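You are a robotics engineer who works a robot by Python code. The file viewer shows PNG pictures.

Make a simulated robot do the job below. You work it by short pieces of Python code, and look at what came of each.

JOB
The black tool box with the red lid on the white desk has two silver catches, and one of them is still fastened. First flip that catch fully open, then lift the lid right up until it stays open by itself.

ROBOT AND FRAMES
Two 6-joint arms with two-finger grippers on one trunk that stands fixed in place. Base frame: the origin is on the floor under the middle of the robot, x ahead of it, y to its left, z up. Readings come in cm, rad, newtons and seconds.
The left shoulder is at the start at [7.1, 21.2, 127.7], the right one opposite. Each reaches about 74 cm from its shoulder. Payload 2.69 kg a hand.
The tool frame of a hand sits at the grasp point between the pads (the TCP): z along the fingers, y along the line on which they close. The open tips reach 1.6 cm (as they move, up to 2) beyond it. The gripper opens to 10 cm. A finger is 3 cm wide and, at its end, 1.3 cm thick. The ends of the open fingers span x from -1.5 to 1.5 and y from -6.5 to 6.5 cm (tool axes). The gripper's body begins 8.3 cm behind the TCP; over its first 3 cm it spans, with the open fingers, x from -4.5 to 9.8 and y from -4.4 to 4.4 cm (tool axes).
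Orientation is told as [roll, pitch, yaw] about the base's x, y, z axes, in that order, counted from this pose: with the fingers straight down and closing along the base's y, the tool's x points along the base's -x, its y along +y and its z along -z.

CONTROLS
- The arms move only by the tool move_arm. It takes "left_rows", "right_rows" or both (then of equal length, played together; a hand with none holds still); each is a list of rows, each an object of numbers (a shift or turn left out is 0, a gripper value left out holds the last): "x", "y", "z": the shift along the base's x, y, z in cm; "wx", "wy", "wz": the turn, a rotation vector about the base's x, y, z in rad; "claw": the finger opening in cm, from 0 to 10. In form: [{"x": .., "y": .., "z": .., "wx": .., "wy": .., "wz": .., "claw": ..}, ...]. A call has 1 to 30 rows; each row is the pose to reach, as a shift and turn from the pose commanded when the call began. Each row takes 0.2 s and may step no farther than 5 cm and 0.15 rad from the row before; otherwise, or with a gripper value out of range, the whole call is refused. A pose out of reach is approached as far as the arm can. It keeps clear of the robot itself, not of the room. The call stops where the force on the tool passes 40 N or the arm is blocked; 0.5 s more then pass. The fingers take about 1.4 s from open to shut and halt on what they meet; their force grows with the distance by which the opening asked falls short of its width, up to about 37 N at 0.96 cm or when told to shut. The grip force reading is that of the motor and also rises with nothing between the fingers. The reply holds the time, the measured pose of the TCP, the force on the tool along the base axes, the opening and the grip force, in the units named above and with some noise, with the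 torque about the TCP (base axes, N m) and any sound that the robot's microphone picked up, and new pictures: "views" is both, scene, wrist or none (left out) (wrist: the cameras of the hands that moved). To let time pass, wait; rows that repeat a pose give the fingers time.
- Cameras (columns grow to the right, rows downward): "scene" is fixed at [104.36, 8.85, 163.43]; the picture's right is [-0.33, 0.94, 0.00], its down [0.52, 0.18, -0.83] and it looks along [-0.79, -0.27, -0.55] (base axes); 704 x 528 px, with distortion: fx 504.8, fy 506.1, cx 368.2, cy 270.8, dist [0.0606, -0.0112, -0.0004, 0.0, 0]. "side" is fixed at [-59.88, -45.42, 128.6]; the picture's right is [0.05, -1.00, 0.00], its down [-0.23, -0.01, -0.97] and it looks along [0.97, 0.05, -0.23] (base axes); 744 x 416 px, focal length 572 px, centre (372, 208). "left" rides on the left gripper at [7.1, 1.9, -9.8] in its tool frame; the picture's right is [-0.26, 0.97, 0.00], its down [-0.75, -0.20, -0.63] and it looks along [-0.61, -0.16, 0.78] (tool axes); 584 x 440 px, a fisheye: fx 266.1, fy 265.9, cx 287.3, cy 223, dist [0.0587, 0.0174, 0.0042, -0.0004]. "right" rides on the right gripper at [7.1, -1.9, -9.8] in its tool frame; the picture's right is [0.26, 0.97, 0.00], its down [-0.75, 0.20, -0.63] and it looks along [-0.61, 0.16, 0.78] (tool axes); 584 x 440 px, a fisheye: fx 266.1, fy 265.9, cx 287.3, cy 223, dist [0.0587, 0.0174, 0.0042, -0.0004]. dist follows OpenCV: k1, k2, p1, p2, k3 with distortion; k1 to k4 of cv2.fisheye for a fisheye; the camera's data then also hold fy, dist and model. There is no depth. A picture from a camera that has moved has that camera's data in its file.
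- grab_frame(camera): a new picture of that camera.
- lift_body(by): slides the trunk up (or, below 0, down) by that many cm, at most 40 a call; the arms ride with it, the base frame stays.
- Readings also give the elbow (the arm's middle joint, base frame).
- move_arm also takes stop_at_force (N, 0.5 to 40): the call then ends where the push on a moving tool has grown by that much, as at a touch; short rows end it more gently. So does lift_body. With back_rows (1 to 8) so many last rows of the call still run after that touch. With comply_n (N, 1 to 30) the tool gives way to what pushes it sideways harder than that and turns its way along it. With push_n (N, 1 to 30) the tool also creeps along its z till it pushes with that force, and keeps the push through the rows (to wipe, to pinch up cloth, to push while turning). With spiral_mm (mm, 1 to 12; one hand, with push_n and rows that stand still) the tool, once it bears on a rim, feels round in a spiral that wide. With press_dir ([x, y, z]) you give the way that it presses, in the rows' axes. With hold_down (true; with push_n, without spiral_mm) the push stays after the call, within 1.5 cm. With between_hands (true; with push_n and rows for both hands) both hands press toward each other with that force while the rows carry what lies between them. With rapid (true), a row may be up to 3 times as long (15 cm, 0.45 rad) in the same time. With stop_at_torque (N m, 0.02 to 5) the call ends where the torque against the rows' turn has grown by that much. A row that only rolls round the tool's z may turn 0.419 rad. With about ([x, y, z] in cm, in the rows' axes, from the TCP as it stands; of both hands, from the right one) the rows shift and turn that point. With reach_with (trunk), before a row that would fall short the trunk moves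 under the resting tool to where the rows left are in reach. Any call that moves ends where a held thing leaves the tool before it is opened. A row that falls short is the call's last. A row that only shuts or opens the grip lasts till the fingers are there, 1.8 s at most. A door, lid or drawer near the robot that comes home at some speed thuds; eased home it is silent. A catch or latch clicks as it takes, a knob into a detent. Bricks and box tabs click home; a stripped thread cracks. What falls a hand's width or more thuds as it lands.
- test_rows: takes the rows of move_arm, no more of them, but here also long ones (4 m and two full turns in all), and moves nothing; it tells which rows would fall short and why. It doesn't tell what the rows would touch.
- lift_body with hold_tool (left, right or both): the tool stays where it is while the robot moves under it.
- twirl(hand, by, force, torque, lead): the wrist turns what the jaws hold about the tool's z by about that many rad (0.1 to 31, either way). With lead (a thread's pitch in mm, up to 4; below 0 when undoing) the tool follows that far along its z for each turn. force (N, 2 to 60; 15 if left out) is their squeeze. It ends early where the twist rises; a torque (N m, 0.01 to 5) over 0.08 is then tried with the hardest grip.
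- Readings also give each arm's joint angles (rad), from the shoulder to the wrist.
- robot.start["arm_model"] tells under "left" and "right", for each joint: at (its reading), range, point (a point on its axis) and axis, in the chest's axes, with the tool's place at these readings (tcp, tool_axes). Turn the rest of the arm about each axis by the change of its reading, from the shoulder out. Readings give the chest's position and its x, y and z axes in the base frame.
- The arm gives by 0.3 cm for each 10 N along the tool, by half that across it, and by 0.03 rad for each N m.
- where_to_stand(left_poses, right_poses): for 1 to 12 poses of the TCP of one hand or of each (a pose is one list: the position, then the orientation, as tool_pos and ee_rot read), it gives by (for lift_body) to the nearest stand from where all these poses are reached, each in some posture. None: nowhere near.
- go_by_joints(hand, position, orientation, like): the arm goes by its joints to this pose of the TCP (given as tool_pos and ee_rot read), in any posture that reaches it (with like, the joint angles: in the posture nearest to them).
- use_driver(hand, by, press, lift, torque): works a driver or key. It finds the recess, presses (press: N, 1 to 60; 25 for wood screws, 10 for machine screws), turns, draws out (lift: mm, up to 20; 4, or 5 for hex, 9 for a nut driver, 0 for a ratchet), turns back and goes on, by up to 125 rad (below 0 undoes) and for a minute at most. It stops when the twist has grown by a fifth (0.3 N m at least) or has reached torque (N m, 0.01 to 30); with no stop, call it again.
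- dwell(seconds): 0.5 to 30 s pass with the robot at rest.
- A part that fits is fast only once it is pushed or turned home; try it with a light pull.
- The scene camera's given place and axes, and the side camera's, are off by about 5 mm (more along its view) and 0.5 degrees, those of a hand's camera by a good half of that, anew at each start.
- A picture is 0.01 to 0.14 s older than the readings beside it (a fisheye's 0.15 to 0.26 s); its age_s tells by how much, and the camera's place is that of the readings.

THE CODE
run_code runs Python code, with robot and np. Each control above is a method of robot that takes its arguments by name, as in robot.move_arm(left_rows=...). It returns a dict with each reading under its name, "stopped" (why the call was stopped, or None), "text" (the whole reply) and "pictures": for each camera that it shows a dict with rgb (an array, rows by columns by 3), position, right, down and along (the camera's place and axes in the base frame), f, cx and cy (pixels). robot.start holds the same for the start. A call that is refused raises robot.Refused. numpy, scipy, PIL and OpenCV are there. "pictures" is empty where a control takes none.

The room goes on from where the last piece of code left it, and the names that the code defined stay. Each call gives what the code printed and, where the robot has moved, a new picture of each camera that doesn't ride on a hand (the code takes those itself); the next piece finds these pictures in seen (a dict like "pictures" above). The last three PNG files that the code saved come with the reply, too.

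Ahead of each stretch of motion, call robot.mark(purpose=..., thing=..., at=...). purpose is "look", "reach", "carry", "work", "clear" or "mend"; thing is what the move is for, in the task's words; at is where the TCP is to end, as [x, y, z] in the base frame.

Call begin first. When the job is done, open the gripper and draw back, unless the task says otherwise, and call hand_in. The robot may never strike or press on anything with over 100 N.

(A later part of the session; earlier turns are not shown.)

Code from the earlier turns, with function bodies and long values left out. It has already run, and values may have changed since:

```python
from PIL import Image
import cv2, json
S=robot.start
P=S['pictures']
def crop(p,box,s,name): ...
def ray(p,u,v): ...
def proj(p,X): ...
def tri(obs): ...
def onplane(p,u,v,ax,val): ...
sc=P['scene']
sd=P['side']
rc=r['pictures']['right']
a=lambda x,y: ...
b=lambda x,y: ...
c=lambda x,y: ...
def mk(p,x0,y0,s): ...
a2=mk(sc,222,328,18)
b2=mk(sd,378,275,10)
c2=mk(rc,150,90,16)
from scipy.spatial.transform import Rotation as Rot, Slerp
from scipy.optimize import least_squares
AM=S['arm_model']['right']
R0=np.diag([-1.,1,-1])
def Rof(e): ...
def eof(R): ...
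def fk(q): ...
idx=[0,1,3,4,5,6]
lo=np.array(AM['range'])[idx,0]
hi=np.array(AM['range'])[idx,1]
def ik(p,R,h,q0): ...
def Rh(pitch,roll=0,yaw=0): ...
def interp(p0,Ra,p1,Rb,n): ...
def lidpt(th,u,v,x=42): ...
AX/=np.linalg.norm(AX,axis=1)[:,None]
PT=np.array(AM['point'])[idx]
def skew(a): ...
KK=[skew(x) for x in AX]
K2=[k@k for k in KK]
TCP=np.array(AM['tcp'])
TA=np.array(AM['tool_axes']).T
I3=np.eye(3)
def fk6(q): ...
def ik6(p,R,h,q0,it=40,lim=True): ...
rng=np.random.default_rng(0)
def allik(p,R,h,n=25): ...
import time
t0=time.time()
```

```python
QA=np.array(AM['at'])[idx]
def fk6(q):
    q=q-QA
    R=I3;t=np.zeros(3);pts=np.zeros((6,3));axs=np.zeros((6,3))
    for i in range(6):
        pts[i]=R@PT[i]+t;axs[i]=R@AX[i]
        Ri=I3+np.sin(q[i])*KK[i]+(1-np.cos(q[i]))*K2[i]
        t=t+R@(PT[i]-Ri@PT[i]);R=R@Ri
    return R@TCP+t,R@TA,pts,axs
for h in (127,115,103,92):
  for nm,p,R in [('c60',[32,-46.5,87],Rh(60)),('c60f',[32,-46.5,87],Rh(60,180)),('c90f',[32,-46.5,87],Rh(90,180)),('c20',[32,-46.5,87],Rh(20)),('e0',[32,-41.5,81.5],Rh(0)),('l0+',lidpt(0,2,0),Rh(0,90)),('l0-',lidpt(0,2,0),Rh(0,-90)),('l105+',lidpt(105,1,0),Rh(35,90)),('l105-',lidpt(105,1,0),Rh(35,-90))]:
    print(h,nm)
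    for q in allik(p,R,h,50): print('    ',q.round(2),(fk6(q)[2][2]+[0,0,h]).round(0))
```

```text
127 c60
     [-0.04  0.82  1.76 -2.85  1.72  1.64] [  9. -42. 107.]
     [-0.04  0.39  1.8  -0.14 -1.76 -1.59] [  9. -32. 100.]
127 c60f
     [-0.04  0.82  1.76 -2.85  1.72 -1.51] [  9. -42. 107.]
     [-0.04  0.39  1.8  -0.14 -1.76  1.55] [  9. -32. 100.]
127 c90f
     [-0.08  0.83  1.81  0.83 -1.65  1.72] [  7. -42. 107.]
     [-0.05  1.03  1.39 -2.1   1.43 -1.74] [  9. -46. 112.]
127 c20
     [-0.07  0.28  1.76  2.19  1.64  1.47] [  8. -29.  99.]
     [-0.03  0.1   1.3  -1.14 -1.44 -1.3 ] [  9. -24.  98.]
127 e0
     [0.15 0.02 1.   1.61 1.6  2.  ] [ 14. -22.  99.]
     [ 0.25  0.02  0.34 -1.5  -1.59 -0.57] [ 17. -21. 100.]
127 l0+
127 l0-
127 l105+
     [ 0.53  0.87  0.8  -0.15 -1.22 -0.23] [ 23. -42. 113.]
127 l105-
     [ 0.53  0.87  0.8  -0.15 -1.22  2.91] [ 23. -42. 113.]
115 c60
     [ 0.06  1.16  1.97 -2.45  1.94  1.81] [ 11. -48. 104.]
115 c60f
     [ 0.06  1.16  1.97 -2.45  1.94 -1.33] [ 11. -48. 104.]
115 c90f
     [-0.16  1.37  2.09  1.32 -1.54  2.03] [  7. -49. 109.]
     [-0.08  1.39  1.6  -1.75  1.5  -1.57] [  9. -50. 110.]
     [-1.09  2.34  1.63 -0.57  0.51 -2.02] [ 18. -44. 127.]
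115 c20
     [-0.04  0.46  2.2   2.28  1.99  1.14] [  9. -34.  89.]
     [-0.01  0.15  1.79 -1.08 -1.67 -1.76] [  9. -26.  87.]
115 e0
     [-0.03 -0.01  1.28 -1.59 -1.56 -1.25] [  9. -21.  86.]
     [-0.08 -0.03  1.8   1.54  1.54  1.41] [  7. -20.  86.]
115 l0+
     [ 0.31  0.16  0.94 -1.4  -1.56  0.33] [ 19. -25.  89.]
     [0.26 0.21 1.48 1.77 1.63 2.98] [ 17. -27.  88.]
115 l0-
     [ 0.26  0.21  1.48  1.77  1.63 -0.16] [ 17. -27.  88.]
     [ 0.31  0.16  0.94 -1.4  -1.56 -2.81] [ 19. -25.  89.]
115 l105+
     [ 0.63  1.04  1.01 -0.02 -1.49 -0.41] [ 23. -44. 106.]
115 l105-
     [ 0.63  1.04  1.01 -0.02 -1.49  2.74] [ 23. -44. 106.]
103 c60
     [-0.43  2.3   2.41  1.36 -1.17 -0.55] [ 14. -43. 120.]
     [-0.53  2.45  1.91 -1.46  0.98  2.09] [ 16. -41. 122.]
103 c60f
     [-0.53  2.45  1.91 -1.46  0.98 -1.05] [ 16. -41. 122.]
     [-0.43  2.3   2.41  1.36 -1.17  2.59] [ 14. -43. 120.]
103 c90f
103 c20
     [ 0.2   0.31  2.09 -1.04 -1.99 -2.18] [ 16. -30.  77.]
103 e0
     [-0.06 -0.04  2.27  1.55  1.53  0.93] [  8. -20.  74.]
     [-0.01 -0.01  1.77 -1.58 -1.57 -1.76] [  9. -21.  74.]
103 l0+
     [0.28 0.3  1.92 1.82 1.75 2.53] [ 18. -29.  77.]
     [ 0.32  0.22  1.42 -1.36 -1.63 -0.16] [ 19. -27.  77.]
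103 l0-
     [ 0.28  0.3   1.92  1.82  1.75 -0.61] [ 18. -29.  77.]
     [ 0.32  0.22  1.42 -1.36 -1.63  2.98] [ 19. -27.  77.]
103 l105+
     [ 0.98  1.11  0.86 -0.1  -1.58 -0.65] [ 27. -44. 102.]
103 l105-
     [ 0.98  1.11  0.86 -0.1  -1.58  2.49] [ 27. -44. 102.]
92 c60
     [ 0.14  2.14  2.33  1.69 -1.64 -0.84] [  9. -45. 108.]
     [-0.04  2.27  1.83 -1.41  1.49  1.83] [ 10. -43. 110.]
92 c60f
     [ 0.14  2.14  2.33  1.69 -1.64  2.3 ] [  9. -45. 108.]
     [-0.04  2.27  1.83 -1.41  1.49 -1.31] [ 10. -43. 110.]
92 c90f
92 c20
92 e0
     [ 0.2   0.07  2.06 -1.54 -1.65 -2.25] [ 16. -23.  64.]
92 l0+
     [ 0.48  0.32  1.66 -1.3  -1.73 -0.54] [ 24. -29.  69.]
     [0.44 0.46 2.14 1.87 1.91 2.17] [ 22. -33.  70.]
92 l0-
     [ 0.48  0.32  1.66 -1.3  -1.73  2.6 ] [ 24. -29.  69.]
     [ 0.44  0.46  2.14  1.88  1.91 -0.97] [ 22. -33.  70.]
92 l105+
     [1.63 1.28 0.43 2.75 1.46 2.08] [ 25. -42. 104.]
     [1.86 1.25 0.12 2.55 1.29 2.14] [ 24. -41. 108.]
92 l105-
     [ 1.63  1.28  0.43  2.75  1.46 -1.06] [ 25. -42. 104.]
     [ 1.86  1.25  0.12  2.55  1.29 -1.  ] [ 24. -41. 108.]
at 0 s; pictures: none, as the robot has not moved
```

```python
qc=np.array([-0.04,0.39,1.8,-0.14,-1.76,-1.59])
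for h,pl in ((127.7,15),(127.7,20),(121,5),(117,0)):
    keys=[([32,-44,90],Rh(45)),([32,-44,90],Rh(45)),([32,-46.3,87],Rh(45)),([32,-41.,82],Rh(pl)),([42,-43,85],Rh(pl,90)),(lidpt(0,2,3),Rh(pl,90)),(lidpt(35,0,2),Rh(20,90)),(lidpt(70,-1,2),Rh(35,90)),(lidpt(105,-1,3),Rh(50,90)),(lidpt(115,-1,3),Rh(50,90))]
    q=qc.copy();print('h',h,pl)
    for k0,k1 in zip(keys[:-1],keys[1:]):
        em=0
        for p,R in interp(*k0,*k1,8):
            q,e=ik6(p,R,h,q);em=max(em,e)
        print(np.round(p,1),q.round(2),round(em,2),(fk6(q)[2][2]+[0,0,h]).round(0))
q1,_=ik6([32,-41,94],Rh(45),127.7,qc)
for s in np.linspace(0,1,11):
    t,R,pts,_=fk6(QA+(q1-QA)*s);print((t+[0,0,127.7]).round(0),R[:,2].round(2),(pts[2]+[0,0,127.7]).round(0),(pts[4]+[0,0,127.7]).round(0))
print('lamp',tri([(sc,55,78),(sd,688,12)]))
print('desk edge',onplane(sc,175,527,2,72.3),onplane(sc,398,201,2,72.3))
```

```text
h 127.7 15
[ 32. -44.  90.] [-0.03  0.15  1.77 -0.64 -1.71 -1.68] 0.0 [  9. -26.  99.]
[ 32.  -46.3  87. ] [-0.04  0.21  1.64 -0.57 -1.59 -1.59] 0.01 [  8. -27.  99.]
[ 32. -41.  82.] [ 0.06 -0.02  0.87 -1.36 -1.44 -0.94] 0.0 [ 11. -21.  99.]
[ 42. -43.  85.] [ 0.42  0.07  0.51 -1.24 -1.43  0.65] 0.0 [ 22. -22. 103.]
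[ 42.  -46.3  86.9] [ 0.37  0.14  0.66 -1.19 -1.41  0.53] 0.0 [ 21. -24. 102.]
[ 42.  -53.   96.7] [ 0.29  0.33  1.2  -0.89 -1.52  0.05] 0.0 [ 18. -30. 103.]
[ 42.  -63.3 101.9] [ 0.36  0.72  1.26 -0.27 -1.55 -0.14] 0.0 [ 19. -39. 109.]
[ 42.  -75.4 100.9] [ 0.84  0.9   0.22  0.06 -0.98 -0.51] 3.1 [ 28. -41. 120.]
[ 42.  -78.2  99.3] [ 0.83  0.9   0.15  0.09 -0.9  -0.57] 6.18 [ 28. -41. 120.]
h 127.7 20
[ 32. -44.  90.] [-0.03  0.15  1.77 -0.64 -1.71 -1.68] 0.0 [  9. -26.  99.]
[ 32.  -46.3  87. ] [-0.04  0.21  1.64 -0.57 -1.59 -1.59] 0.01 [  8. -27.  99.]
[ 32. -41.  82.] [ 0.03 -0.02  1.   -1.29 -1.41 -1.04] 0.0 [ 11. -21.  99.]
[ 42. -43.  85.] [ 0.37  0.07  0.67 -1.15 -1.42  0.53] 0.0 [ 20. -22. 102.]
[ 42.  -46.3  86.9] [ 0.34  0.14  0.79 -1.1  -1.41  0.42] 0.0 [ 20. -24. 102.]
[ 42.  -53.   96.7] [ 0.29  0.33  1.2  -0.89 -1.52  0.05] 0.0 [ 18. -30. 103.]
[ 42.  -63.3 101.9] [ 0.36  0.72  1.26 -0.27 -1.55 -0.14] 0.0 [ 19. -39. 109.]
[ 42.  -75.4 100.9] [ 0.84  0.9   0.22  0.06 -0.98 -0.51] 3.1 [ 28. -41. 120.]
[ 42.  -78.2  99.3] [ 0.9   0.9   0.03  0.07 -0.84 -0.59] 6.02 [ 29. -40. 121.]
h 121 5
[ 32. -44.  90.] [ 0.04  0.22  1.98 -0.62 -1.95 -1.82] 0.0 [ 11. -27.  93.]
[ 32.  -46.3  87. ] [-0.01  0.27  1.88 -0.53 -1.83 -1.72] 0.01 [ 10. -29.  93.]
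[ 32. -41.  82.] [ 0.   -0.02  1.08 -1.52 -1.54 -1.08] 0.0 [ 10. -20.  92.]
[ 42. -43.  85.] [ 0.34  0.07  0.77 -1.38 -1.56  0.47] 0.0 [ 20. -23.  95.]
[ 42.  -46.3  86.9] [ 0.32  0.15  0.87 -1.33 -1.53  0.38] 0.0 [ 19. -25.  95.]
[ 42.  -53.   96.7] [ 0.32  0.4   1.43 -0.83 -1.67 -0.15] 0.0 [ 19. -32.  97.]
[ 42.  -63.3 101.9] [ 0.41  0.82  1.41 -0.17 -1.73 -0.23] 0.0 [ 20. -41. 105.]
[ 42.  -75.4 100.9] [ 1.02  0.98  0.12  0.01 -1.02 -0.58] 0.53 [ 29. -41. 118.]
[ 42.  -78.2  99.3] [ 1.    0.97  0.06  0.05 -0.96 -0.67] 4.97 [ 29. -41. 118.]
h 117 0
[ 32. -44.  90.] [ 0.11  0.27  2.08 -0.61 -2.01 -1.91] 2.73 [ 13. -29.  90.]
[ 32.  -46.3  87. ] [ 0.04  0.33  2.   -0.5  -1.98 -1.79] 2.32 [ 11. -30.  90.]
[ 32. -41.  82.] [-0.02 -0.02  1.2  -1.59 -1.57 -1.18] 0.0 [  9. -21.  88.]
[ 42. -43.  85.] [ 0.32  0.08  0.9  -1.46 -1.6   0.36] 0.0 [ 19. -23.  91.]
[ 42.  -46.3  86.9] [ 0.3   0.16  0.99 -1.4  -1.56  0.29] 0.0 [ 19. -25.  91.]
[ 42.  -53.   96.7] [ 0.36  0.44  1.53 -0.8  -1.76 -0.26] 0.0 [ 20. -33.  94.]
[ 42.  -63.3 101.9] [ 0.46  0.88  1.46 -0.12 -1.81 -0.28] 0.0 [ 21. -42. 102.]
[ 42.  -75.4 100.9] [ 1.04  1.02  0.23  0.02 -1.14 -0.62] 0.12 [ 29. -42. 115.]
[ 42.  -78.2  99.3] [ 1.09  1.01  0.05  0.02 -1.01 -0.71] 4.6 [ 29. -41. 116.]
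[ 18. -26. 127.] [ 0.  0. -1.] [  8. -47. 141.] [ 18. -27. 148.]
[ 23. -19. 128.] [ 0.1   0.45 -0.89] [ 11. -48. 137.] [ 21. -29. 146.]
[ 28. -14. 132.] [ 0.19  0.8  -0.57] [ 14. -49. 132.] [ 24. -31. 144.]
[ 34. -13. 138.] [ 0.31  0.94 -0.13] [ 17. -49. 127.] [ 27. -32. 141.]
[ 39. -16. 142.] [0.47 0.83 0.29] [ 18. -47. 121.] [ 30. -33. 137.]
[ 45. -24. 143.] [0.66 0.51 0.56] [ 18. -45. 116.] [ 32. -34. 132.]
[ 49. -33. 139.] [0.81 0.06 0.59] [ 18. -42. 111.] [ 33. -34. 127.]
[ 51. -41. 130.] [ 0.84 -0.38  0.38] [ 16. -38. 106.] [ 34. -33. 122.]
[ 48. -46. 117.] [ 0.71 -0.7  -0.  ] [ 15. -34. 103.] [ 34. -32. 117.]
[ 42. -46. 104.] [ 0.42 -0.81 -0.41] [ 13. -28. 100.] [ 33. -29. 113.]
[ 32. -41.  94.] [-0.   -0.71 -0.71] [ 10. -23.  99.] [ 32. -27. 109.]
lamp (array([ 24.07, -84.45, 137.51]), [0.9, 0.9])
desk edge [ 66.06132205 -41.82321089  72.3       ] [-78.49126509 -41.48954376  72.3       ]
at 0 s; pictures: none, as the robot has not moved
```

```python
crop(sc,(594,180,704,300),8,'a.png')
crop(sc,(295,70,395,180),9,'b.png')
lc=P['left']
crop(lc,(92,100,492,440),3,'c.png')
```

```text
at 0 s; pictures: a.png, b.png, c.png
```

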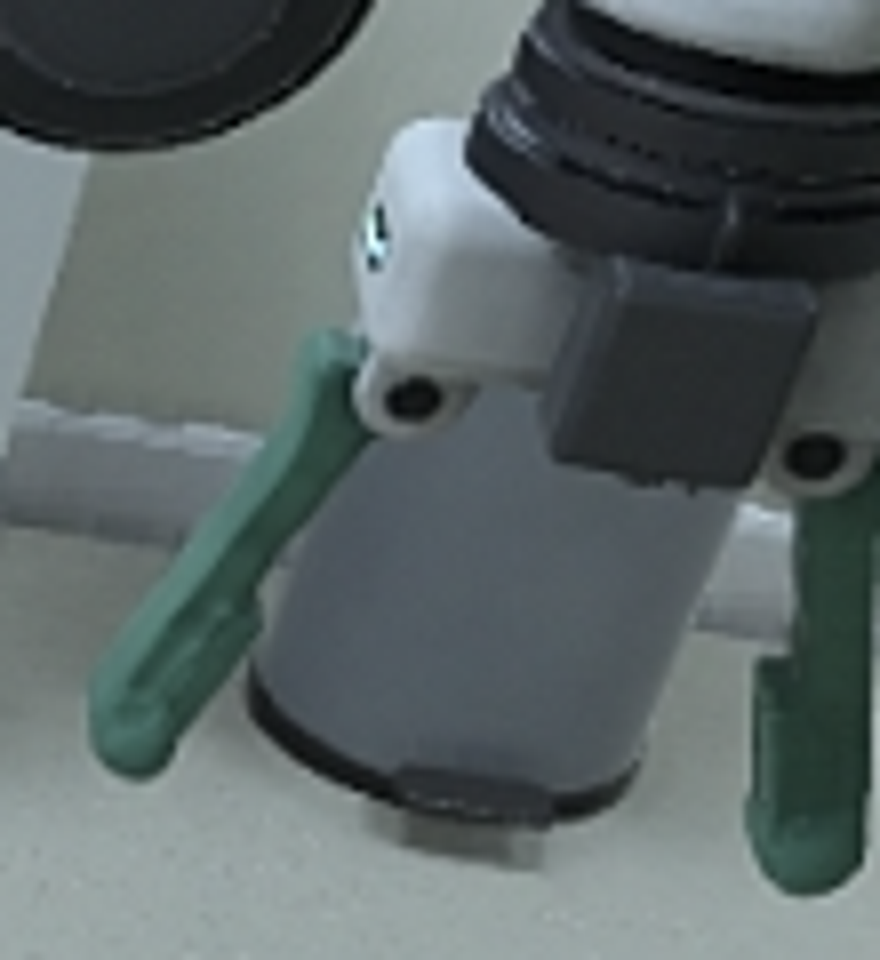

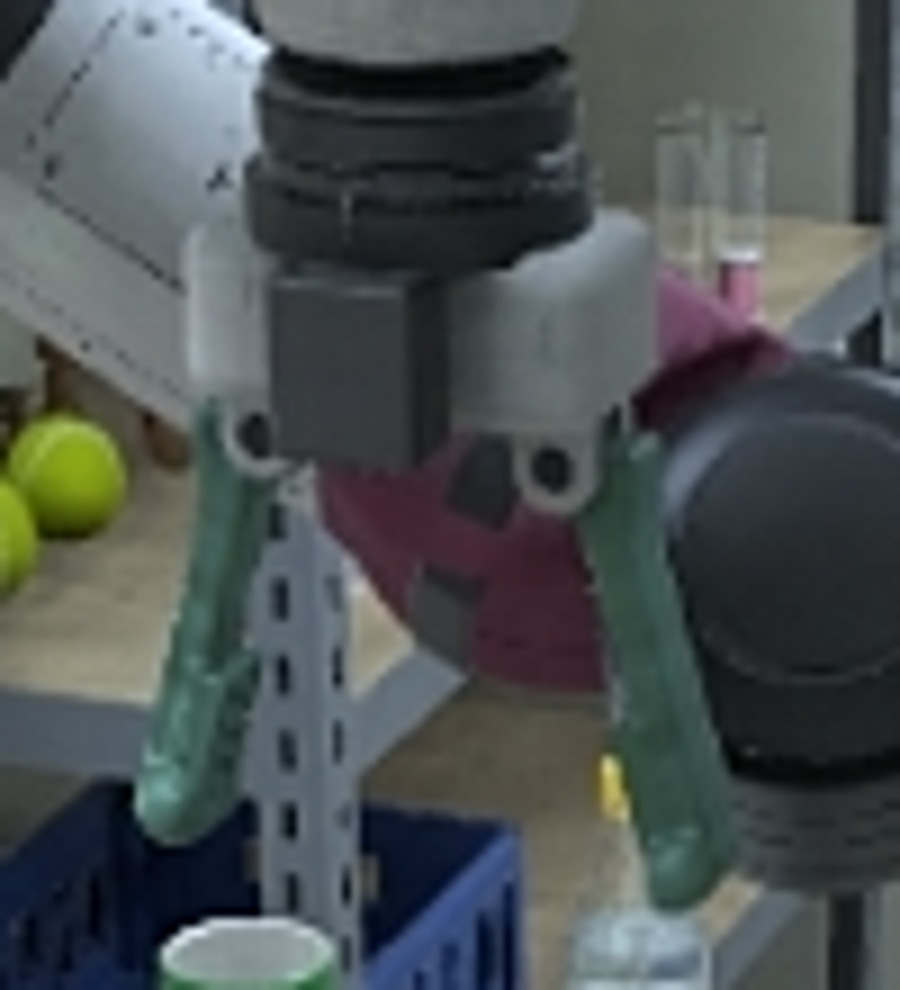

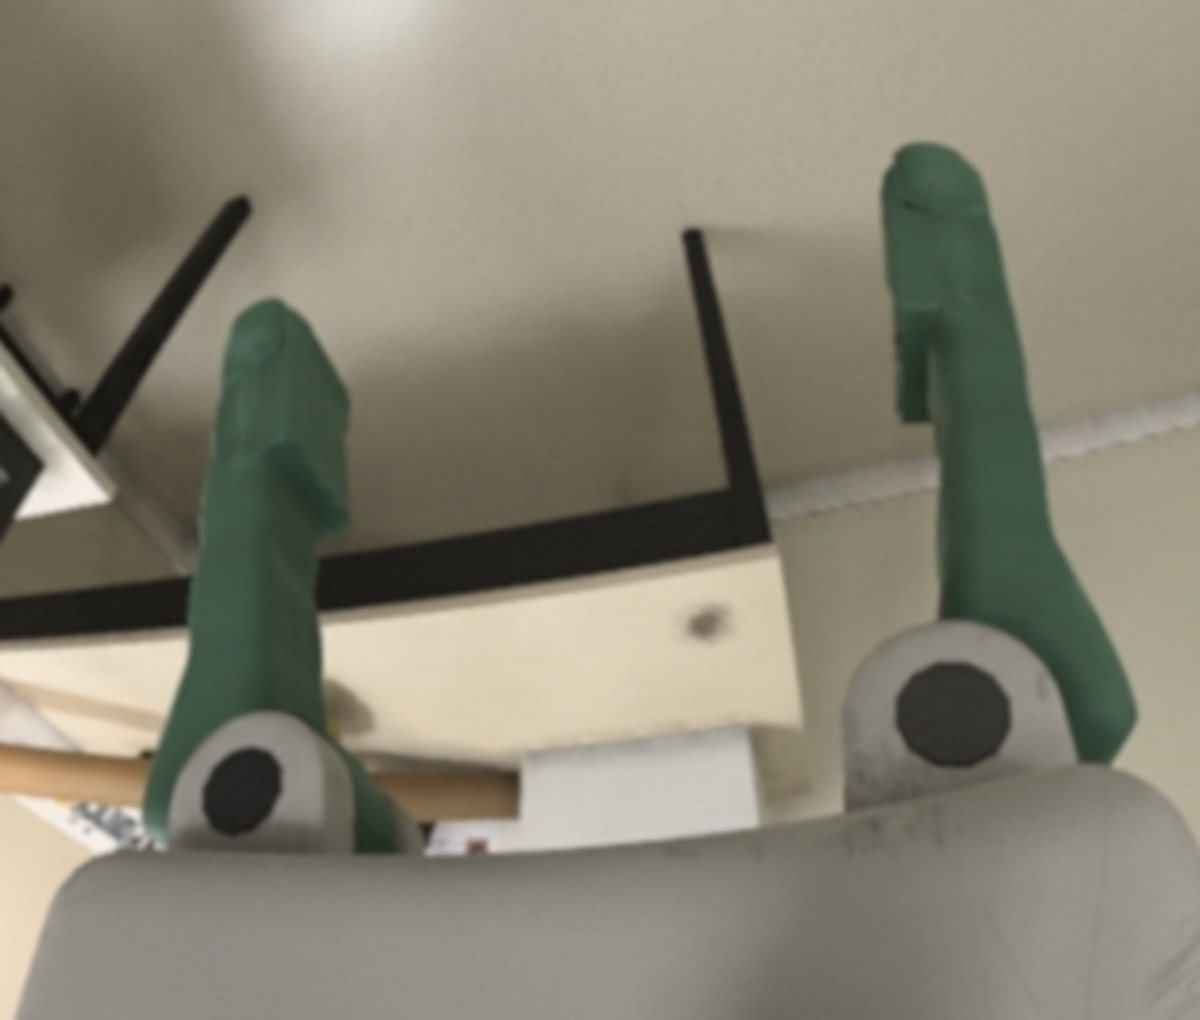

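```python
H=127.7;HZ=np.array([0,0,H])
pre=np.array([32,-40.5,88.2]);Rpre=Rh(20)
qg,e=ik6(pre,Rpre,H,[-0.03,0.1,1.3,-1.14,-1.44,-1.3]);print(qg,e)
N=14
def res(x):
    Q=np.vstack([QA,x.reshape(-1,6),qg]);F=[fk6(q) for q in Q];o=[]
    for i in range(N):
        o+=list((F[i+1][0]-F[i][0])/5);o+=list(cv2.Rodrigues(F[i+1][1]@F[i][1].T)[0][:,0]/.3);o+=list((Q[i+1]-Q[i])/.3)
    return np.array(o)
x0=np.linspace(QA,qg,N+1)[1:-1].ravel()
s=least_squares(res,x0,bounds=(np.tile(lo+.1,N-1),np.tile(hi-.1,N-1)),max_nfev=40)
Q=np.vstack([QA,s.x.reshape(-1,6),qg]);tot=0
for i,q in enumerate(Q):
    t,R,pts,_=fk6(q)
    if i: tot+=np.linalg.norm(cv2.Rodrigues(R@Rp.T)[0])
    Rp=R
    print(q.round(2),(t+HZ).round(0),R[:,2].round(2),(pts[2]+HZ).round(0),(pts[4]+HZ).round(0),round(tot,2))
```

```text
[-0.03925718 -0.058368    1.34072596 -1.29274923 -1.48221623 -1.31836639] 0.007757485871761675
[ 0.75  2.01  2.34 -0.73  1.77 -2.22] [ 18. -26. 127.] [ 0.  0. -1.] [  8. -47. 141.] [ 18. -27. 148.] 0
[ 0.51  1.92  2.27 -0.86  1.62 -2.14] [ 23. -26. 124.] [-0.02  0.15 -0.99] [ 10. -48. 139.] [ 23. -29. 144.] 0.24
[ 0.29  1.83  2.19 -0.96  1.45 -2.07] [ 27. -26. 120.] [ 0.    0.3  -0.95] [ 11. -49. 136.] [ 27. -32. 140.] 0.49
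[ 0.1   1.72  2.11 -1.04  1.26 -2.02] [ 31. -26. 116.] [ 0.08  0.44 -0.89] [ 10. -50. 132.] [ 29. -35. 135.] 0.77
[-0.07  1.59  2.04 -1.11  1.06 -1.97] [ 34. -27. 112.] [ 0.22  0.55 -0.81] [  9. -50. 128.] [ 29. -38. 129.] 1.06
[-0.22  1.44  1.98 -1.16  0.83 -1.93] [ 37. -28. 109.] [ 0.4   0.59 -0.7 ] [  7. -50. 124.] [ 28. -40. 123.] 1.38
[-0.34  1.25  1.94 -1.22  0.6  -1.89] [ 38. -30. 105.] [ 0.61  0.56 -0.57] [  3. -48. 119.] [ 26. -41. 117.] 1.71
[-0.42  1.04  1.9  -1.28  0.38 -1.84] [ 39. -32. 103.] [ 0.8   0.42 -0.43] [ -0. -46. 114.] [ 23. -41. 112.] 2.06
[-0.47  0.81  1.87 -1.34  0.16 -1.8 ] [ 40. -35. 100.] [ 0.93  0.21 -0.32] [ -3. -42. 110.] [ 21. -39. 107.] 2.42
[-0.48  0.58  1.82 -1.39 -0.06 -1.75] [ 39. -37.  98.] [ 0.97 -0.06 -0.23] [ -4. -36. 106.] [ 19. -36. 103.] 2.78
[-0.45  0.36  1.75 -1.44 -0.3  -1.69] [ 39. -39.  96.] [ 0.92 -0.35 -0.18] [ -4. -31. 103.] [ 20. -32.  99.] 3.15
[-0.38  0.18  1.67 -1.46 -0.56 -1.63] [ 38. -41.  94.] [ 0.77 -0.61 -0.18] [ -2. -26. 100.] [ 22. -28.  97.] 3.51
[-0.28  0.05  1.57 -1.45 -0.86 -1.55] [ 36. -42.  92.] [ 0.55 -0.81 -0.22] [  1. -23.  99.] [ 25. -25.  96.] 3.87
[-0.16 -0.03  1.46 -1.39 -1.18 -1.44] [ 34. -41.  90.] [ 0.28 -0.92 -0.28] [  5. -20.  99.] [ 28. -23.  95.] 4.21
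[-0.04 -0.06  1.34 -1.29 -1.48 -1.32] [ 32. -40.  88.] [ 0.   -0.94 -0.34] [  9. -20.  99.] [ 32. -21.  95.] 4.54
at 0 s; pictures: none, as the robot has not moved
```

```python
from scipy.interpolate import CubicSpline
def res(x):
    Q=np.vstack([QA,x.reshape(-1,6),qg]);F=[fk6(q) for q in Q];o=[]
    for i in range(N):
        o+=list((F[i+1][0]-F[i][0])/5);o+=list(cv2.Rodrigues(F[i+1][1]@F[i][1].T)[0][:,0]/.2);o+=list((Q[i+1]-Q[i])/.35)
        o.append(max(0,-41-F[i][0][1]))
    return np.array(o)
s=least_squares(res,s.x,bounds=(np.tile(lo+.1,N-1),np.tile(hi-.1,N-1)),max_nfev=40)
Q=np.vstack([QA,s.x.reshape(-1,6),qg]);cs=CubicSpline(np.linspace(0,1,N+1),Q)
ss=np.linspace(0,1,301);Fs=[fk6(cs(x)) for x in ss]
cum=np.r_[0,np.cumsum([np.linalg.norm(cv2.Rodrigues(Fs[i+1][1]@Fs[i][1].T)[0]) for i in range(300)])];print(cum[-1])
path=[]
for x in np.interp(np.linspace(0,cum[-1],31)[1:],cum,ss):
    t,R,pts,_=fk6(cs(x));path.append((t+HZ,Rot.from_matrix(R).as_matrix()));print(cs(x).round(2),(t+HZ).round(0),R[:,2].round(2),(pts[2]+HZ).round(0),(pts[4]+HZ).round(0))
path[-1]=(pre,Rpre)
cmd=[np.array(S['right_tool_pos']),Rof(S['right_ee_rot'])]
def rows_of(path,claw=None):
    rows=[]
    for i,(p,R) in enumerate(path):
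        d=np.array(p)-cmd[0];w=Rot.from_matrix(R@cmd[1].T).as_rotvec()
        row=dict(zip(['x','y','z','wx','wy','wz'],map(float,np.r_[d,w])))
        if claw is not None: row['claw']=float(claw[i] if hasattr(claw,'__len__') else claw)
        rows.append(row)
    return rows
print(robot.test_rows(right_rows=rows_of(path,5))['text'])
```

```text
4.465214665741069
[ 0.59  1.96  2.3  -0.83  1.65 -2.16] [ 21. -26. 125.] [ 0.01  0.09 -1.  ] [  9. -47. 140.] [ 21. -28. 146.]
[ 0.45  1.91  2.26 -0.92  1.54 -2.12] [ 24. -26. 123.] [ 0.03  0.18 -0.98] [ 10. -48. 139.] [ 24. -29. 143.]
[ 0.33  1.86  2.22 -0.99  1.42 -2.07] [ 27. -26. 121.] [ 0.06  0.26 -0.96] [ 10. -49. 137.] [ 26. -31. 141.]
[ 0.21  1.81  2.18 -1.06  1.3  -2.04] [ 30. -26. 119.] [ 0.11  0.33 -0.94] [ 10. -49. 135.] [ 27. -32. 138.]
[ 0.1   1.75  2.14 -1.11  1.18 -2.01] [ 32. -26. 116.] [ 0.18  0.4  -0.9 ] [ 10. -49. 133.] [ 28. -34. 135.]
[ 0.    1.69  2.11 -1.16  1.06 -1.98] [ 34. -26. 114.] [ 0.25  0.45 -0.86] [ 10. -50. 131.] [ 29. -35. 132.]
[-0.09  1.62  2.07 -1.2   0.93 -1.96] [ 35. -27. 112.] [ 0.33  0.49 -0.8 ] [  9. -50. 129.] [ 29. -37. 129.]
[-0.17  1.54  2.05 -1.24  0.81 -1.94] [ 37. -27. 110.] [ 0.41  0.52 -0.75] [  8. -50. 127.] [ 28. -38. 126.]
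[-0.24  1.46  2.02 -1.28  0.7  -1.93] [ 38. -28. 109.] [ 0.5   0.53 -0.69] [  7. -50. 124.] [ 27. -39. 123.]
[-0.3   1.38  2.   -1.31  0.59 -1.91] [ 39. -29. 107.] [ 0.59  0.51 -0.62] [  5. -49. 122.] [ 26. -40. 120.]
[-0.36  1.29  1.99 -1.35  0.48 -1.9 ] [ 39. -30. 106.] [ 0.68  0.48 -0.56] [  3. -49. 120.] [ 25. -40. 117.]
[-0.4   1.19  1.97 -1.38  0.38 -1.88] [ 39. -31. 104.] [ 0.76  0.43 -0.49] [  2. -48. 117.] [ 24. -40. 115.]
[-0.44  1.09  1.95 -1.41  0.29 -1.87] [ 39. -32. 103.] [ 0.83  0.37 -0.43] [  0. -46. 115.] [ 23. -40. 112.]
[-0.47  0.98  1.93 -1.44  0.2  -1.86] [ 39. -33. 102.] [ 0.88  0.29 -0.36] [ -1. -45. 113.] [ 21. -39. 110.]
[-0.49  0.88  1.91 -1.47  0.12 -1.84] [ 39. -34. 101.] [ 0.93  0.2  -0.31] [ -3. -43. 111.] [ 20. -38. 108.]
[-0.5   0.77  1.89 -1.49  0.03 -1.82] [ 39. -35. 100.] [ 0.96  0.1  -0.26] [ -4. -41. 109.] [ 20. -37. 106.]
[-0.5   0.67  1.87 -1.52 -0.05 -1.81] [ 39. -36. 100.] [ 0.98 -0.01 -0.21] [ -4. -38. 107.] [ 19. -36. 104.]
[-0.5   0.57  1.84 -1.54 -0.13 -1.79] [ 39. -37.  99.] [ 0.98 -0.12 -0.18] [ -5. -36. 106.] [ 19. -35. 102.]
[-0.49  0.47  1.81 -1.56 -0.22 -1.77] [ 38. -38.  98.] [ 0.96 -0.23 -0.15] [ -5. -34. 104.] [ 19. -33. 101.]
[-0.47  0.38  1.78 -1.57 -0.31 -1.75] [ 38. -39.  97.] [ 0.93 -0.35 -0.13] [ -4. -31. 103.] [ 19. -32. 100.]
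[-0.45  0.3   1.74 -1.58 -0.41 -1.72] [ 38. -39.  96.] [ 0.88 -0.45 -0.12] [ -4. -29. 102.] [ 20. -30.  98.]
[-0.42  0.22  1.7  -1.59 -0.51 -1.69] [ 37. -40.  95.] [ 0.82 -0.56 -0.12] [ -3. -27. 101.] [ 20. -29.  97.]
[-0.38  0.15  1.66 -1.58 -0.62 -1.66] [ 37. -40.  94.] [ 0.75 -0.65 -0.12] [ -2. -25. 100.] [ 22. -27.  97.]
[-0.34  0.09  1.62 -1.57 -0.74 -1.63] [ 36. -41.  93.] [ 0.66 -0.74 -0.14] [ -1. -24. 100.] [ 23. -26.  96.]
[-0.3   0.04  1.57 -1.55 -0.86 -1.59] [ 36. -41.  92.] [ 0.56 -0.81 -0.16] [  1. -22.  99.] [ 24. -24.  96.]
[-0.25  0.    1.53 -1.52 -0.98 -1.55] [ 35. -41.  92.] [ 0.46 -0.87 -0.18] [  2. -21.  99.] [ 26. -23.  95.]
[-0.2  -0.03  1.48 -1.48 -1.11 -1.5 ] [ 34. -41.  91.] [ 0.35 -0.91 -0.22] [  4. -20.  99.] [ 27. -22.  95.]
[-0.15 -0.05  1.43 -1.43 -1.23 -1.45] [ 34. -41.  90.] [ 0.23 -0.94 -0.26] [  5. -20.  99.] [ 29. -22.  95.]
[-0.09 -0.06  1.39 -1.37 -1.36 -1.39] [ 33. -41.  89.] [ 0.12 -0.95 -0.3 ] [  7. -20.  99.] [ 30. -21.  95.]
[-0.04 -0.06  1.34 -1.29 -1.48 -1.32] [ 32. -40.  88.] [ 0.   -0.94 -0.34] [  9. -20.  99.] [ 32. -21.  95.]
right hand would fall short: row 22 (row 22: joint 4 at its end (1 is at the shoulder); short by 1.0 cm and 5.184 rad; another posture of the arm reaches the last pose; with reach_with the robot looks for a place from which the rows are in reach)
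at 0 s; pictures: scene, side
```

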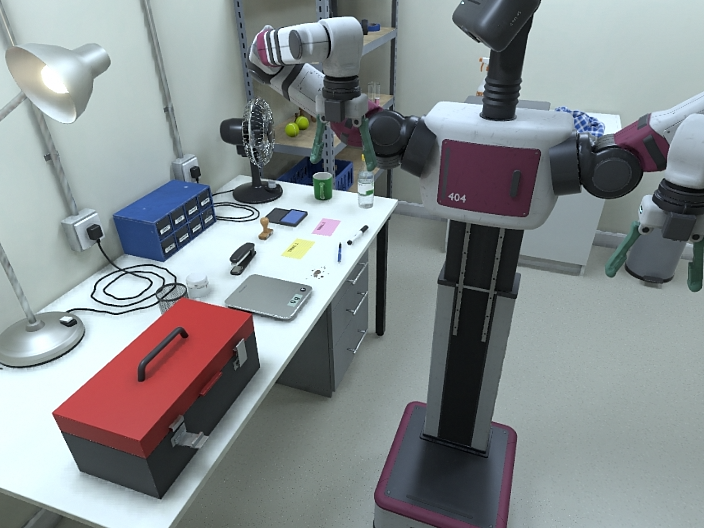

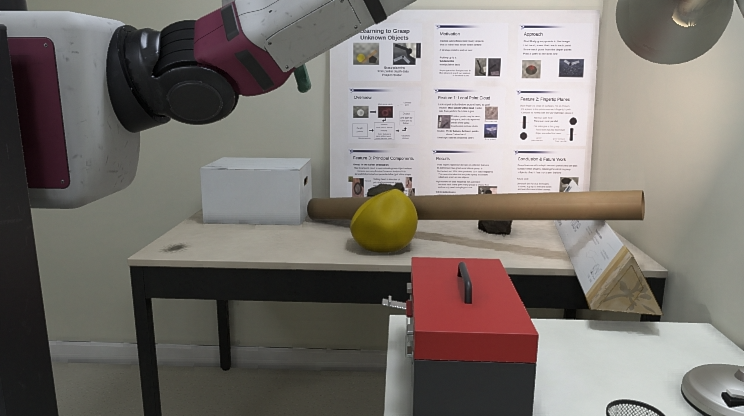

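```python
xs=np.interp(np.linspace(0,cum[-1],31)[1:],cum,ss)
for i,(x,row) in enumerate(zip(xs,rows_of(path))):
    t,R,pts,axs=fk6(cs(x));J=np.r_[np.cross(axs,t-pts).T,20*axs.T]
    print(i+1,np.round([row['wx'],row['wy'],row['wz']],2),round(np.linalg.det(J)/1e6,1))
for k in (7,9,11):
    print(k+1,robot.test_rows(right_rows=rows_of(path[:k+1],5))['text'])
    for u in np.linspace(0,1,9):
        t,R,pts,_=fk6(cs(xs[k])*(1-u)+qg*u);print('  ',(t+HZ).round(0),R[:,2].round(2),R[:,0].round(2),(pts[2]+HZ).round(0))
```

```text
1 [ 0.09 -0.   -0.12] -20.3
2 [ 0.18 -0.01 -0.24] -16.0
3 [ 0.27 -0.02 -0.36] -10.6
4 [ 0.36 -0.03 -0.47] -4.3
5 [ 0.46 -0.05 -0.59] 2.7
6 [ 0.55 -0.08 -0.7 ] 10.0
7 [ 0.65 -0.11 -0.81] 17.0
8 [ 0.74 -0.14 -0.92] 23.3
9 [ 0.83 -0.19 -1.03] 28.2
10 [ 0.93 -0.23 -1.13] 31.4
11 [ 1.02 -0.28 -1.24] 32.6
12 [ 1.11 -0.34 -1.35] 31.6
13 [ 1.19 -0.4  -1.45] 28.4
14 [ 1.28 -0.46 -1.56] 23.2
15 [ 1.36 -0.53 -1.67] 15.9
16 [ 1.44 -0.6  -1.78] 6.8
17 [ 1.51 -0.67 -1.88] -4.2
18 [ 1.58 -0.75 -1.99] -16.9
19 [ 1.66 -0.83 -2.1 ] -31.1
20 [ 1.72 -0.91 -2.2 ] -46.7
21 [ 1.79 -1.   -2.31] -63.4
22 [-1.75  1.04  2.27] -80.9
23 [-1.64  1.03  2.16] -98.9
24 [-1.54  1.02  2.05] -116.9
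25 [-1.44  1.01  1.93] -134.4
26 [-1.34  1.    1.82] -151.0
27 [-1.24  0.99  1.7 ] -166.3
28 [-1.14  0.97  1.59] -179.7
29 [-1.04  0.96  1.47] -190.8
30 [-0.95  0.95  1.35] -199.2
8 every row is in reach
   [ 37. -27. 110.] [ 0.41  0.52 -0.75] [-0.62  0.76  0.19] [  8. -50. 127.]
   [ 43. -29. 113.] [ 0.7   0.54 -0.46] [-0.43  0.84  0.33] [  7. -49. 121.]
   [ 48. -33. 115.] [ 0.91  0.38 -0.18] [-0.24  0.82  0.52] [  7. -47. 116.]
   [ 50. -38. 115.] [0.99 0.1  0.04] [-0.09  0.69  0.72] [  7. -45. 111.]
   [ 50. -44. 112.] [ 0.96 -0.25  0.13] [0.   0.47 0.88] [  7. -41. 106.]
   [ 48. -48. 107.] [ 0.82 -0.57  0.1 ] [0.04 0.23 0.97] [  7. -36. 103.]
   [ 43. -49. 100.] [ 0.58 -0.81 -0.03] [ 0.04 -0.01  1.  ] [  8. -31. 100.]
   [ 38. -47.  93.] [ 0.3  -0.93 -0.2 ] [ 0.02 -0.2   0.98] [  8. -25.  99.]
   [ 32. -40.  88.] [ 0.   -0.94 -0.34] [ 0.   -0.34  0.94] [  9. -20.  99.]
10 every row is in reach
   [ 39. -29. 107.] [ 0.59  0.51 -0.62] [-0.45  0.85  0.28] [  5. -49. 122.]
   [ 44. -32. 109.] [ 0.83  0.42 -0.36] [-0.25  0.87  0.43] [  4. -48. 117.]
   [ 47. -36. 111.] [ 0.97  0.21 -0.13] [-0.09  0.79  0.61] [  4. -46. 113.]
   [ 48. -42. 110.] [ 1.   -0.08  0.03] [0.03 0.63 0.78] [  4. -43. 108.]
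   [ 47. -46. 108.] [ 0.92 -0.39  0.09] [0.09 0.42 0.91] [  5. -39. 105.]
   [ 45. -49. 103.] [ 0.75 -0.66  0.05] [0.1  0.18 0.98] [  6. -35. 102.]
   [ 41. -49.  98.] [ 0.52 -0.85 -0.07] [ 0.07 -0.03  1.  ] [  6. -30. 100.]
   [ 37. -46.  93.] [ 0.27 -0.94 -0.21] [ 0.03 -0.21  0.98] [  8. -25.  99.]
   [ 32. -40.  88.] [ 0.   -0.94 -0.34] [ 0.   -0.34  0.94] [  9. -20.  99.]
12 every row is in reach
   [ 39. -31. 104.] [ 0.76  0.43 -0.49] [-0.26  0.89  0.38] [  2. -48. 117.]
   [ 43. -35. 106.] [ 0.93  0.27 -0.27] [-0.09  0.85  0.53] [  1. -46. 113.]
   [ 45. -39. 107.] [ 1.    0.02 -0.09] [0.05 0.73 0.68] [  2. -43. 110.]
   [ 46. -44. 107.] [ 0.97 -0.25  0.02] [0.13 0.55 0.82] [  2. -40. 106.]
   [ 44. -47. 104.] [ 0.86 -0.51  0.05] [0.15 0.34 0.93] [  3. -37. 104.]
   [ 42. -49. 101.] [ 0.68 -0.73  0.  ] [0.14 0.13 0.98] [  4. -33. 101.]
   [ 39. -49.  96.] [ 0.47 -0.88 -0.1 ] [ 0.1  -0.06  0.99] [  6. -28. 100.]
   [ 35. -46.  92.] [ 0.23 -0.95 -0.23] [ 0.04 -0.22  0.97] [  7. -24.  99.]
   [ 32. -40.  88.] [ 0.   -0.94 -0.34] [ 0.   -0.34  0.94] [  9. -20.  99.]
at 0 s; pictures: scene, side
```

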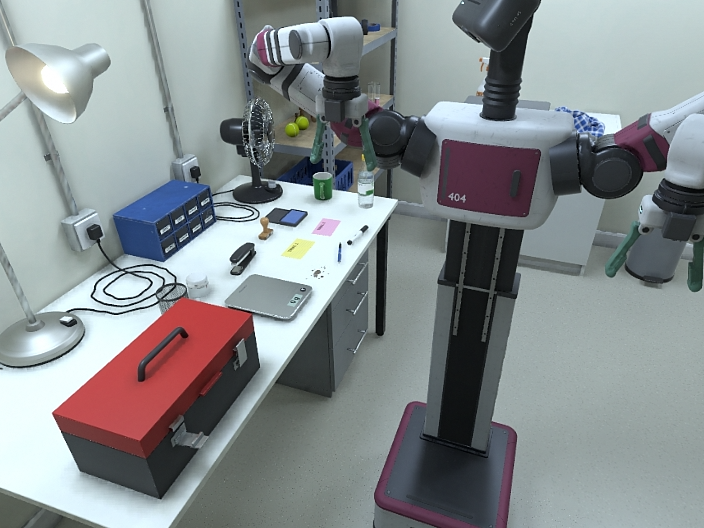

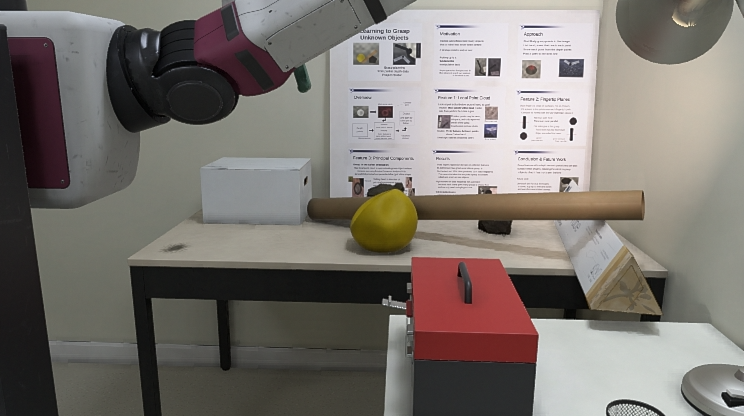

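```python
def dJ(F):
    t,R,pts,axs=F;return np.linalg.det(np.r_[np.cross(axs,t-pts).T,20*axs.T])/1e6
def res(x):
    Q=np.vstack([QA,x.reshape(-1,6),qg]);F=[fk6(q) for q in Q];o=[]
    for i in range(N):
        o+=list((F[i+1][0]-F[i][0])/5);o+=list(cv2.Rodrigues(F[i+1][1]@F[i][1].T)[0][:,0]/.2);o+=list((Q[i+1]-Q[i])/.35)
        o.append(max(0,-41-F[i][0][1]));o.append(.3*max(0,dJ(F[i])+20))
    return np.array(o)
s2=least_squares(res,s.x,bounds=(np.tile(lo+.1,N-1),np.tile(hi-.1,N-1)),max_nfev=60)
print(s.cost,s2.cost)
Q=np.vstack([QA,s2.x.reshape(-1,6),qg]);cs=CubicSpline(np.linspace(0,1,N+1),Q)
Fs=[fk6(cs(x)) for x in ss]
cum=np.r_[0,np.cumsum([np.linalg.norm(cv2.Rodrigues(Fs[i+1][1]@Fs[i][1].T)[0]) for i in range(300)])];print(cum[-1])
path2=[]
for x in np.interp(np.linspace(0,cum[-1],31)[1:],cum,ss):
    F=fk6(cs(x));t,R,pts,_=F;path2.append((t+HZ,Rot.from_matrix(R).as_matrix()));print(cs(x).round(2),(t+HZ).round(0),R[:,2].round(2),(pts[2]+HZ).round(0),(pts[4]+HZ).round(0),round(dJ(F)))
path2[-1]=(pre,Rpre)
def rows_of(path,claw=None):
    rows=[];wp=np.zeros(3)
    for i,(p,R) in enumerate(path):
        d=np.array(p)-cmd[0];w=Rot.from_matrix(R@cmd[1].T).as_rotvec()
        n=np.linalg.norm(w)
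        if n>1 and np.linalg.norm(w*(1-2*np.pi/n)-wp)<np.linalg.norm(w-wp): w=w*(1-2*np.pi/n)
        wp=w
        row=dict(zip(['x','y','z','wx','wy','wz'],map(float,np.r_[d,w])))
        if claw is not None: row['claw']=float(claw[i] if hasattr(claw,'__len__') else claw)
        rows.append(row)
    return rows
print(robot.test_rows(right_rows=rows_of(path,5))['text'])
print(robot.test_rows(right_rows=rows_of(path2,5))['text'])
```

```text
29.78461027335503 38.828040075892126
4.59094143937315
[ 0.6   2.04  2.29 -0.84  1.63 -2.19] [ 22. -27. 126.] [ 0.05  0.03 -1.  ] [  8. -47. 142.] [ 21. -27. 146.] -25
[ 0.45  2.06  2.24 -0.94  1.48 -2.16] [ 26. -27. 124.] [ 0.12  0.07 -0.99] [  8. -46. 142.] [ 23. -28. 145.] -26
[ 0.3   2.08  2.19 -1.01  1.32 -2.11] [ 29. -28. 123.] [ 0.18  0.09 -0.98] [  8. -46. 142.] [ 26. -30. 143.] -27
[ 0.16  2.11  2.13 -1.06  1.15 -2.06] [ 33. -29. 121.] [ 0.26  0.11 -0.96] [  9. -46. 143.] [ 28. -31. 141.] -28
[ 0.03  2.11  2.08 -1.12  0.97 -2.  ] [ 36. -30. 119.] [ 0.34  0.13 -0.93] [ 10. -46. 143.] [ 29. -33. 138.] -27
[-0.1   2.12  2.03 -1.16  0.78 -1.94] [ 39. -32. 117.] [ 0.43  0.14 -0.89] [ 10. -46. 142.] [ 30. -34. 136.] -24
[-0.23  2.19  1.97 -1.12  0.61 -1.87] [ 41. -33. 117.] [ 0.48  0.11 -0.87] [ 11. -45. 144.] [ 31. -36. 134.] -28
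[-0.35  2.18  1.93 -1.15  0.42 -1.81] [ 43. -35. 115.] [ 0.57  0.1  -0.81] [ 12. -45. 143.] [ 31. -37. 132.] -21
[-0.43  2.06  1.92 -1.27  0.25 -1.78] [ 44. -37. 113.] [ 0.68  0.14 -0.72] [ 11. -47. 140.] [ 30. -40. 128.] -8
[-0.49  1.92  1.91 -1.4   0.1  -1.76] [ 44. -38. 111.] [ 0.77  0.17 -0.61] [  9. -49. 136.] [ 28. -41. 124.] 0
[-0.54  1.76  1.91 -1.54 -0.05 -1.75] [ 43. -39. 110.] [ 0.85  0.18 -0.49] [  7. -50. 133.] [ 26. -43. 120.] -1
[-0.59  1.6   1.9  -1.67 -0.18 -1.74] [ 42. -40. 109.] [ 0.92  0.18 -0.36] [  4. -50. 129.] [ 23. -43. 116.] -9
[-0.62  1.43  1.9  -1.78 -0.29 -1.73] [ 40. -40. 108.] [ 0.96  0.15 -0.23] [  1. -49. 125.] [ 20. -43. 113.] -23
[-0.61  1.26  1.88 -1.82 -0.33 -1.73] [ 39. -40. 107.] [ 0.99  0.08 -0.14] [ -1. -48. 121.] [ 19. -42. 110.] -34
[-0.56  1.12  1.87 -1.8  -0.31 -1.74] [ 40. -41. 106.] [ 0.99  0.02 -0.1 ] [ -2. -47. 117.] [ 19. -41. 108.] -37
[-0.54  0.96  1.85 -1.82 -0.34 -1.74] [ 39. -41. 105.] [ 1.   -0.06 -0.04] [ -3. -44. 113.] [ 19. -40. 106.] -47
[-0.53  0.81  1.82 -1.85 -0.4  -1.74] [ 38. -41. 104.] [ 0.99 -0.16  0.02] [ -4. -41. 110.] [ 18. -38. 103.] -60
[-0.51  0.67  1.8  -1.87 -0.45 -1.73] [ 38. -41. 103.] [ 0.96 -0.26  0.07] [ -5. -38. 107.] [ 18. -36. 101.] -72
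[-0.48  0.54  1.77 -1.87 -0.5  -1.72] [ 38. -41. 102.] [ 0.93 -0.36  0.09] [ -4. -35. 105.] [ 19. -34. 100.] -84
[-0.45  0.43  1.73 -1.87 -0.57 -1.71] [ 37. -41. 100.] [ 0.88 -0.46  0.11] [ -4. -33. 103.] [ 19. -32.  98.] -96
[-0.42  0.32  1.69 -1.86 -0.64 -1.69] [ 37. -41.  99.] [ 0.82 -0.56  0.11] [ -3. -30. 102.] [ 20. -29.  97.] -110
[-0.39  0.23  1.65 -1.85 -0.73 -1.67] [ 36. -41.  98.] [ 0.75 -0.66  0.1 ] [ -2. -27. 101.] [ 21. -28.  96.] -123
[-0.36  0.15  1.6  -1.82 -0.81 -1.64] [ 36. -41.  97.] [ 0.67 -0.74  0.07] [ -1. -25. 100.] [ 22. -26.  95.] -135
[-0.32  0.09  1.56 -1.77 -0.91 -1.61] [ 35. -41.  96.] [ 0.58 -0.81  0.04] [  0. -24. 100.] [ 24. -24.  95.] -147
[-0.27  0.04  1.51 -1.72 -1.   -1.58] [ 35. -41.  94.] [ 0.49 -0.87 -0.01] [  2. -22.  99.] [ 25. -23.  95.] -159
[-0.23 -0.    1.47 -1.66 -1.1  -1.54] [ 34. -41.  93.] [ 0.39 -0.92 -0.06] [  3. -21.  99.] [ 26. -22.  95.] -169
[-0.18 -0.03  1.43 -1.58 -1.2  -1.49] [ 34. -41.  92.] [ 0.29 -0.95 -0.13] [  4. -20.  99.] [ 28. -22.  95.] -178
[-0.13 -0.05  1.4  -1.49 -1.3  -1.44] [ 33. -41.  91.] [ 0.19 -0.96 -0.19] [  6. -20.  99.] [ 29. -21.  95.] -187
[-0.09 -0.05  1.37 -1.4  -1.39 -1.38] [ 33. -41.  89.] [ 0.1  -0.96 -0.27] [  7. -20.  99.] [ 31. -21.  95.] -194
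[-0.04 -0.06  1.34 -1.29 -1.48 -1.32] [ 32. -40.  88.] [ 0.   -0.94 -0.34] [  9. -20.  99.] [ 32. -21.  95.] -199
every row is in reach
every row is in reach
at 0 s; pictures: scene, side
```

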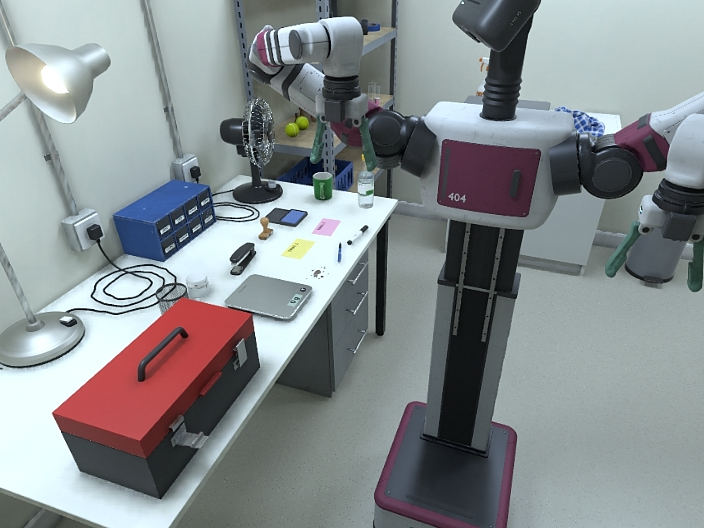

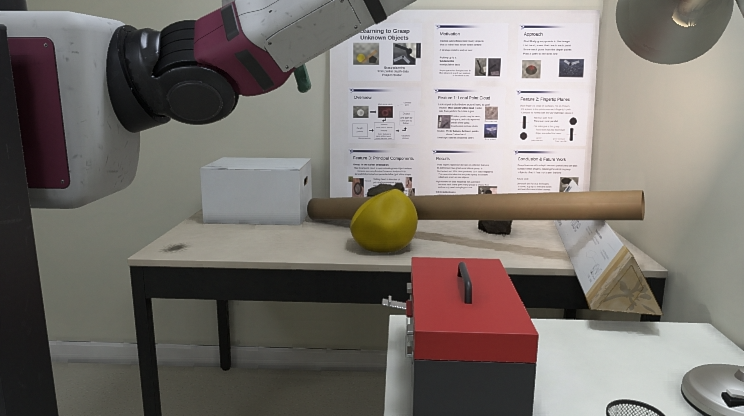

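```python
pp=[];qq=[]
for x in np.interp(np.linspace(0,cum[-1],35)[1:],cum,ss):
    t,R,pts,_=fk6(cs(x));pp.append((t+HZ,Rot.from_matrix(R).as_matrix()));qq.append(cs(x))
pp[-1]=(pre,Rpre)
def go(path,claw=None,**k):
    global last
    last=robot.move_arm(right_rows=rows_of(path,claw),**k)
    if last['stopped'] or k.get('comply_n'): cmd[:]=[np.array(last['right_tool_pos']),Rof(last['right_ee_rot'])]
    else: cmd[:]=[np.array(path[-1][0],float),path[-1][1]]
    print('\n'.join(l for l in last['text'].split('\n') if not l.startswith(('left_','chest axes','trunk'))))
    return last
robot.mark(purpose='reach',thing='fastened catch',at=list(pre))
m1=go(pp[:26],np.maximum(5,np.linspace(9.6,0,26)),views='wrist')
print(qq[25].round(2))
if not m1['stopped'] and np.abs(np.array(m1['right_joint angles'])-qq[25]).max()<.3:
    m2=go(pp[26:],5,views='wrist')
    w2=robot.grab_frame(camera='right')['pictures']['right'];crop(w2,(0,0,584,440),2,'b.png')
w1=m1['pictures']['right'];crop(w1,(0,0,584,440),2,'a.png')
```

```text
t: 5.7
right_tool_pos: [36.14, -40.95, 96.87]
right_ee_rot: [1.705, 0.98, -2.288]
right_ft_force: [0.7, 0.4, 0.2]
right_ft_torque: [0.03, -0.01, -0.01]
right_grip_width: 4.97
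right_grasp_force: 0.1
right_joint angles: [-0.354, 0.155, 0.0, 1.597, -1.824, -0.813, -1.639]
right_elbow: [-0.9, -25.36, 100.25]
right joints allow a turn about the tool's z of: [4.538, -1.222]
chest position: [0.08, 0.11, 127.76]
[-0.36  0.16  1.61 -1.82 -0.81 -1.65]
Traceback (most recent call last):
  File "code13", line 16, in <module>
    if not m1['stopped'] and np.abs(np.array(m1['right_joint angles'])-qq[25]).max()<.3:
                                    ~~~~~~~~~~~~~~~~~~~~~~~~~~~~~~~~~~^~~~~~~
ValueError: operands could not be broadcast together with shapes (7,) (6,)
at 6 s; pictures: scene, side
```

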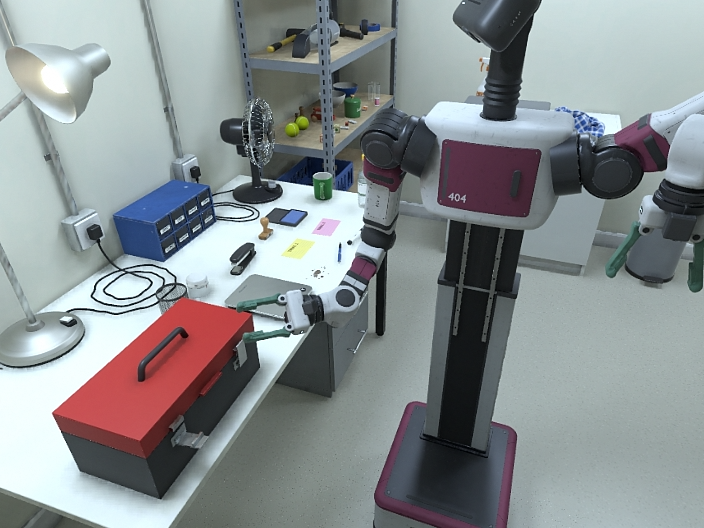

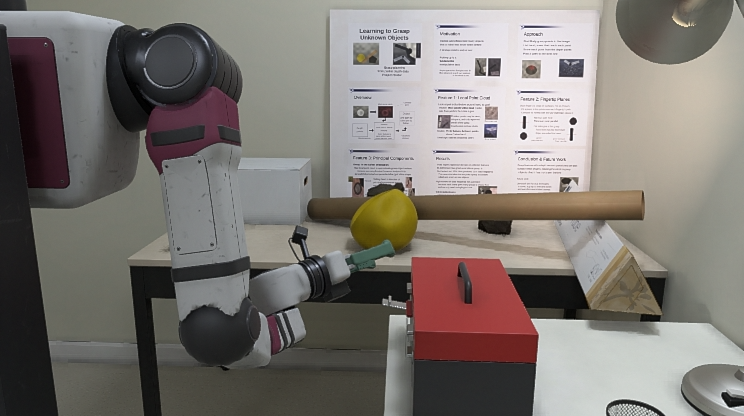

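```python
w1=robot.grab_frame(camera='right')['pictures']['right'];crop(w1,(0,0,584,440),2,'a.png')
seen1=seen
m2=go(pp[26:],5)
w2=robot.grab_frame(camera='right')['pictures']['right'];crop(w2,(0,0,584,440),2,'b.png')
sd2=robot.grab_frame(camera='side')['pictures']['side'];crop(sd2,(290,260,450,390),7,'c.png')
```

```text
t: 7.6
right_tool_pos: [32.05, -40.51, 88.2]
right_ee_rot: [0.008, 1.222, 1.574]
right_ft_force: [-0.2, -0.3, 0.3]
right_ft_torque: [-0.01, -0.04, -0.03]
right_grip_width: 4.97
right_grasp_force: 0.1
right_joint angles: [-0.037, -0.059, 0.0, 1.335, -1.293, -1.485, -1.316]
right_elbow: [8.55, -19.55, 99.11]
right joints allow a turn about the tool's z of: [4.189, -1.571]
chest position: [0.07, 0.06, 127.76]
at 8 s; pictures: scene, side, a.png, b.png, c.png
```

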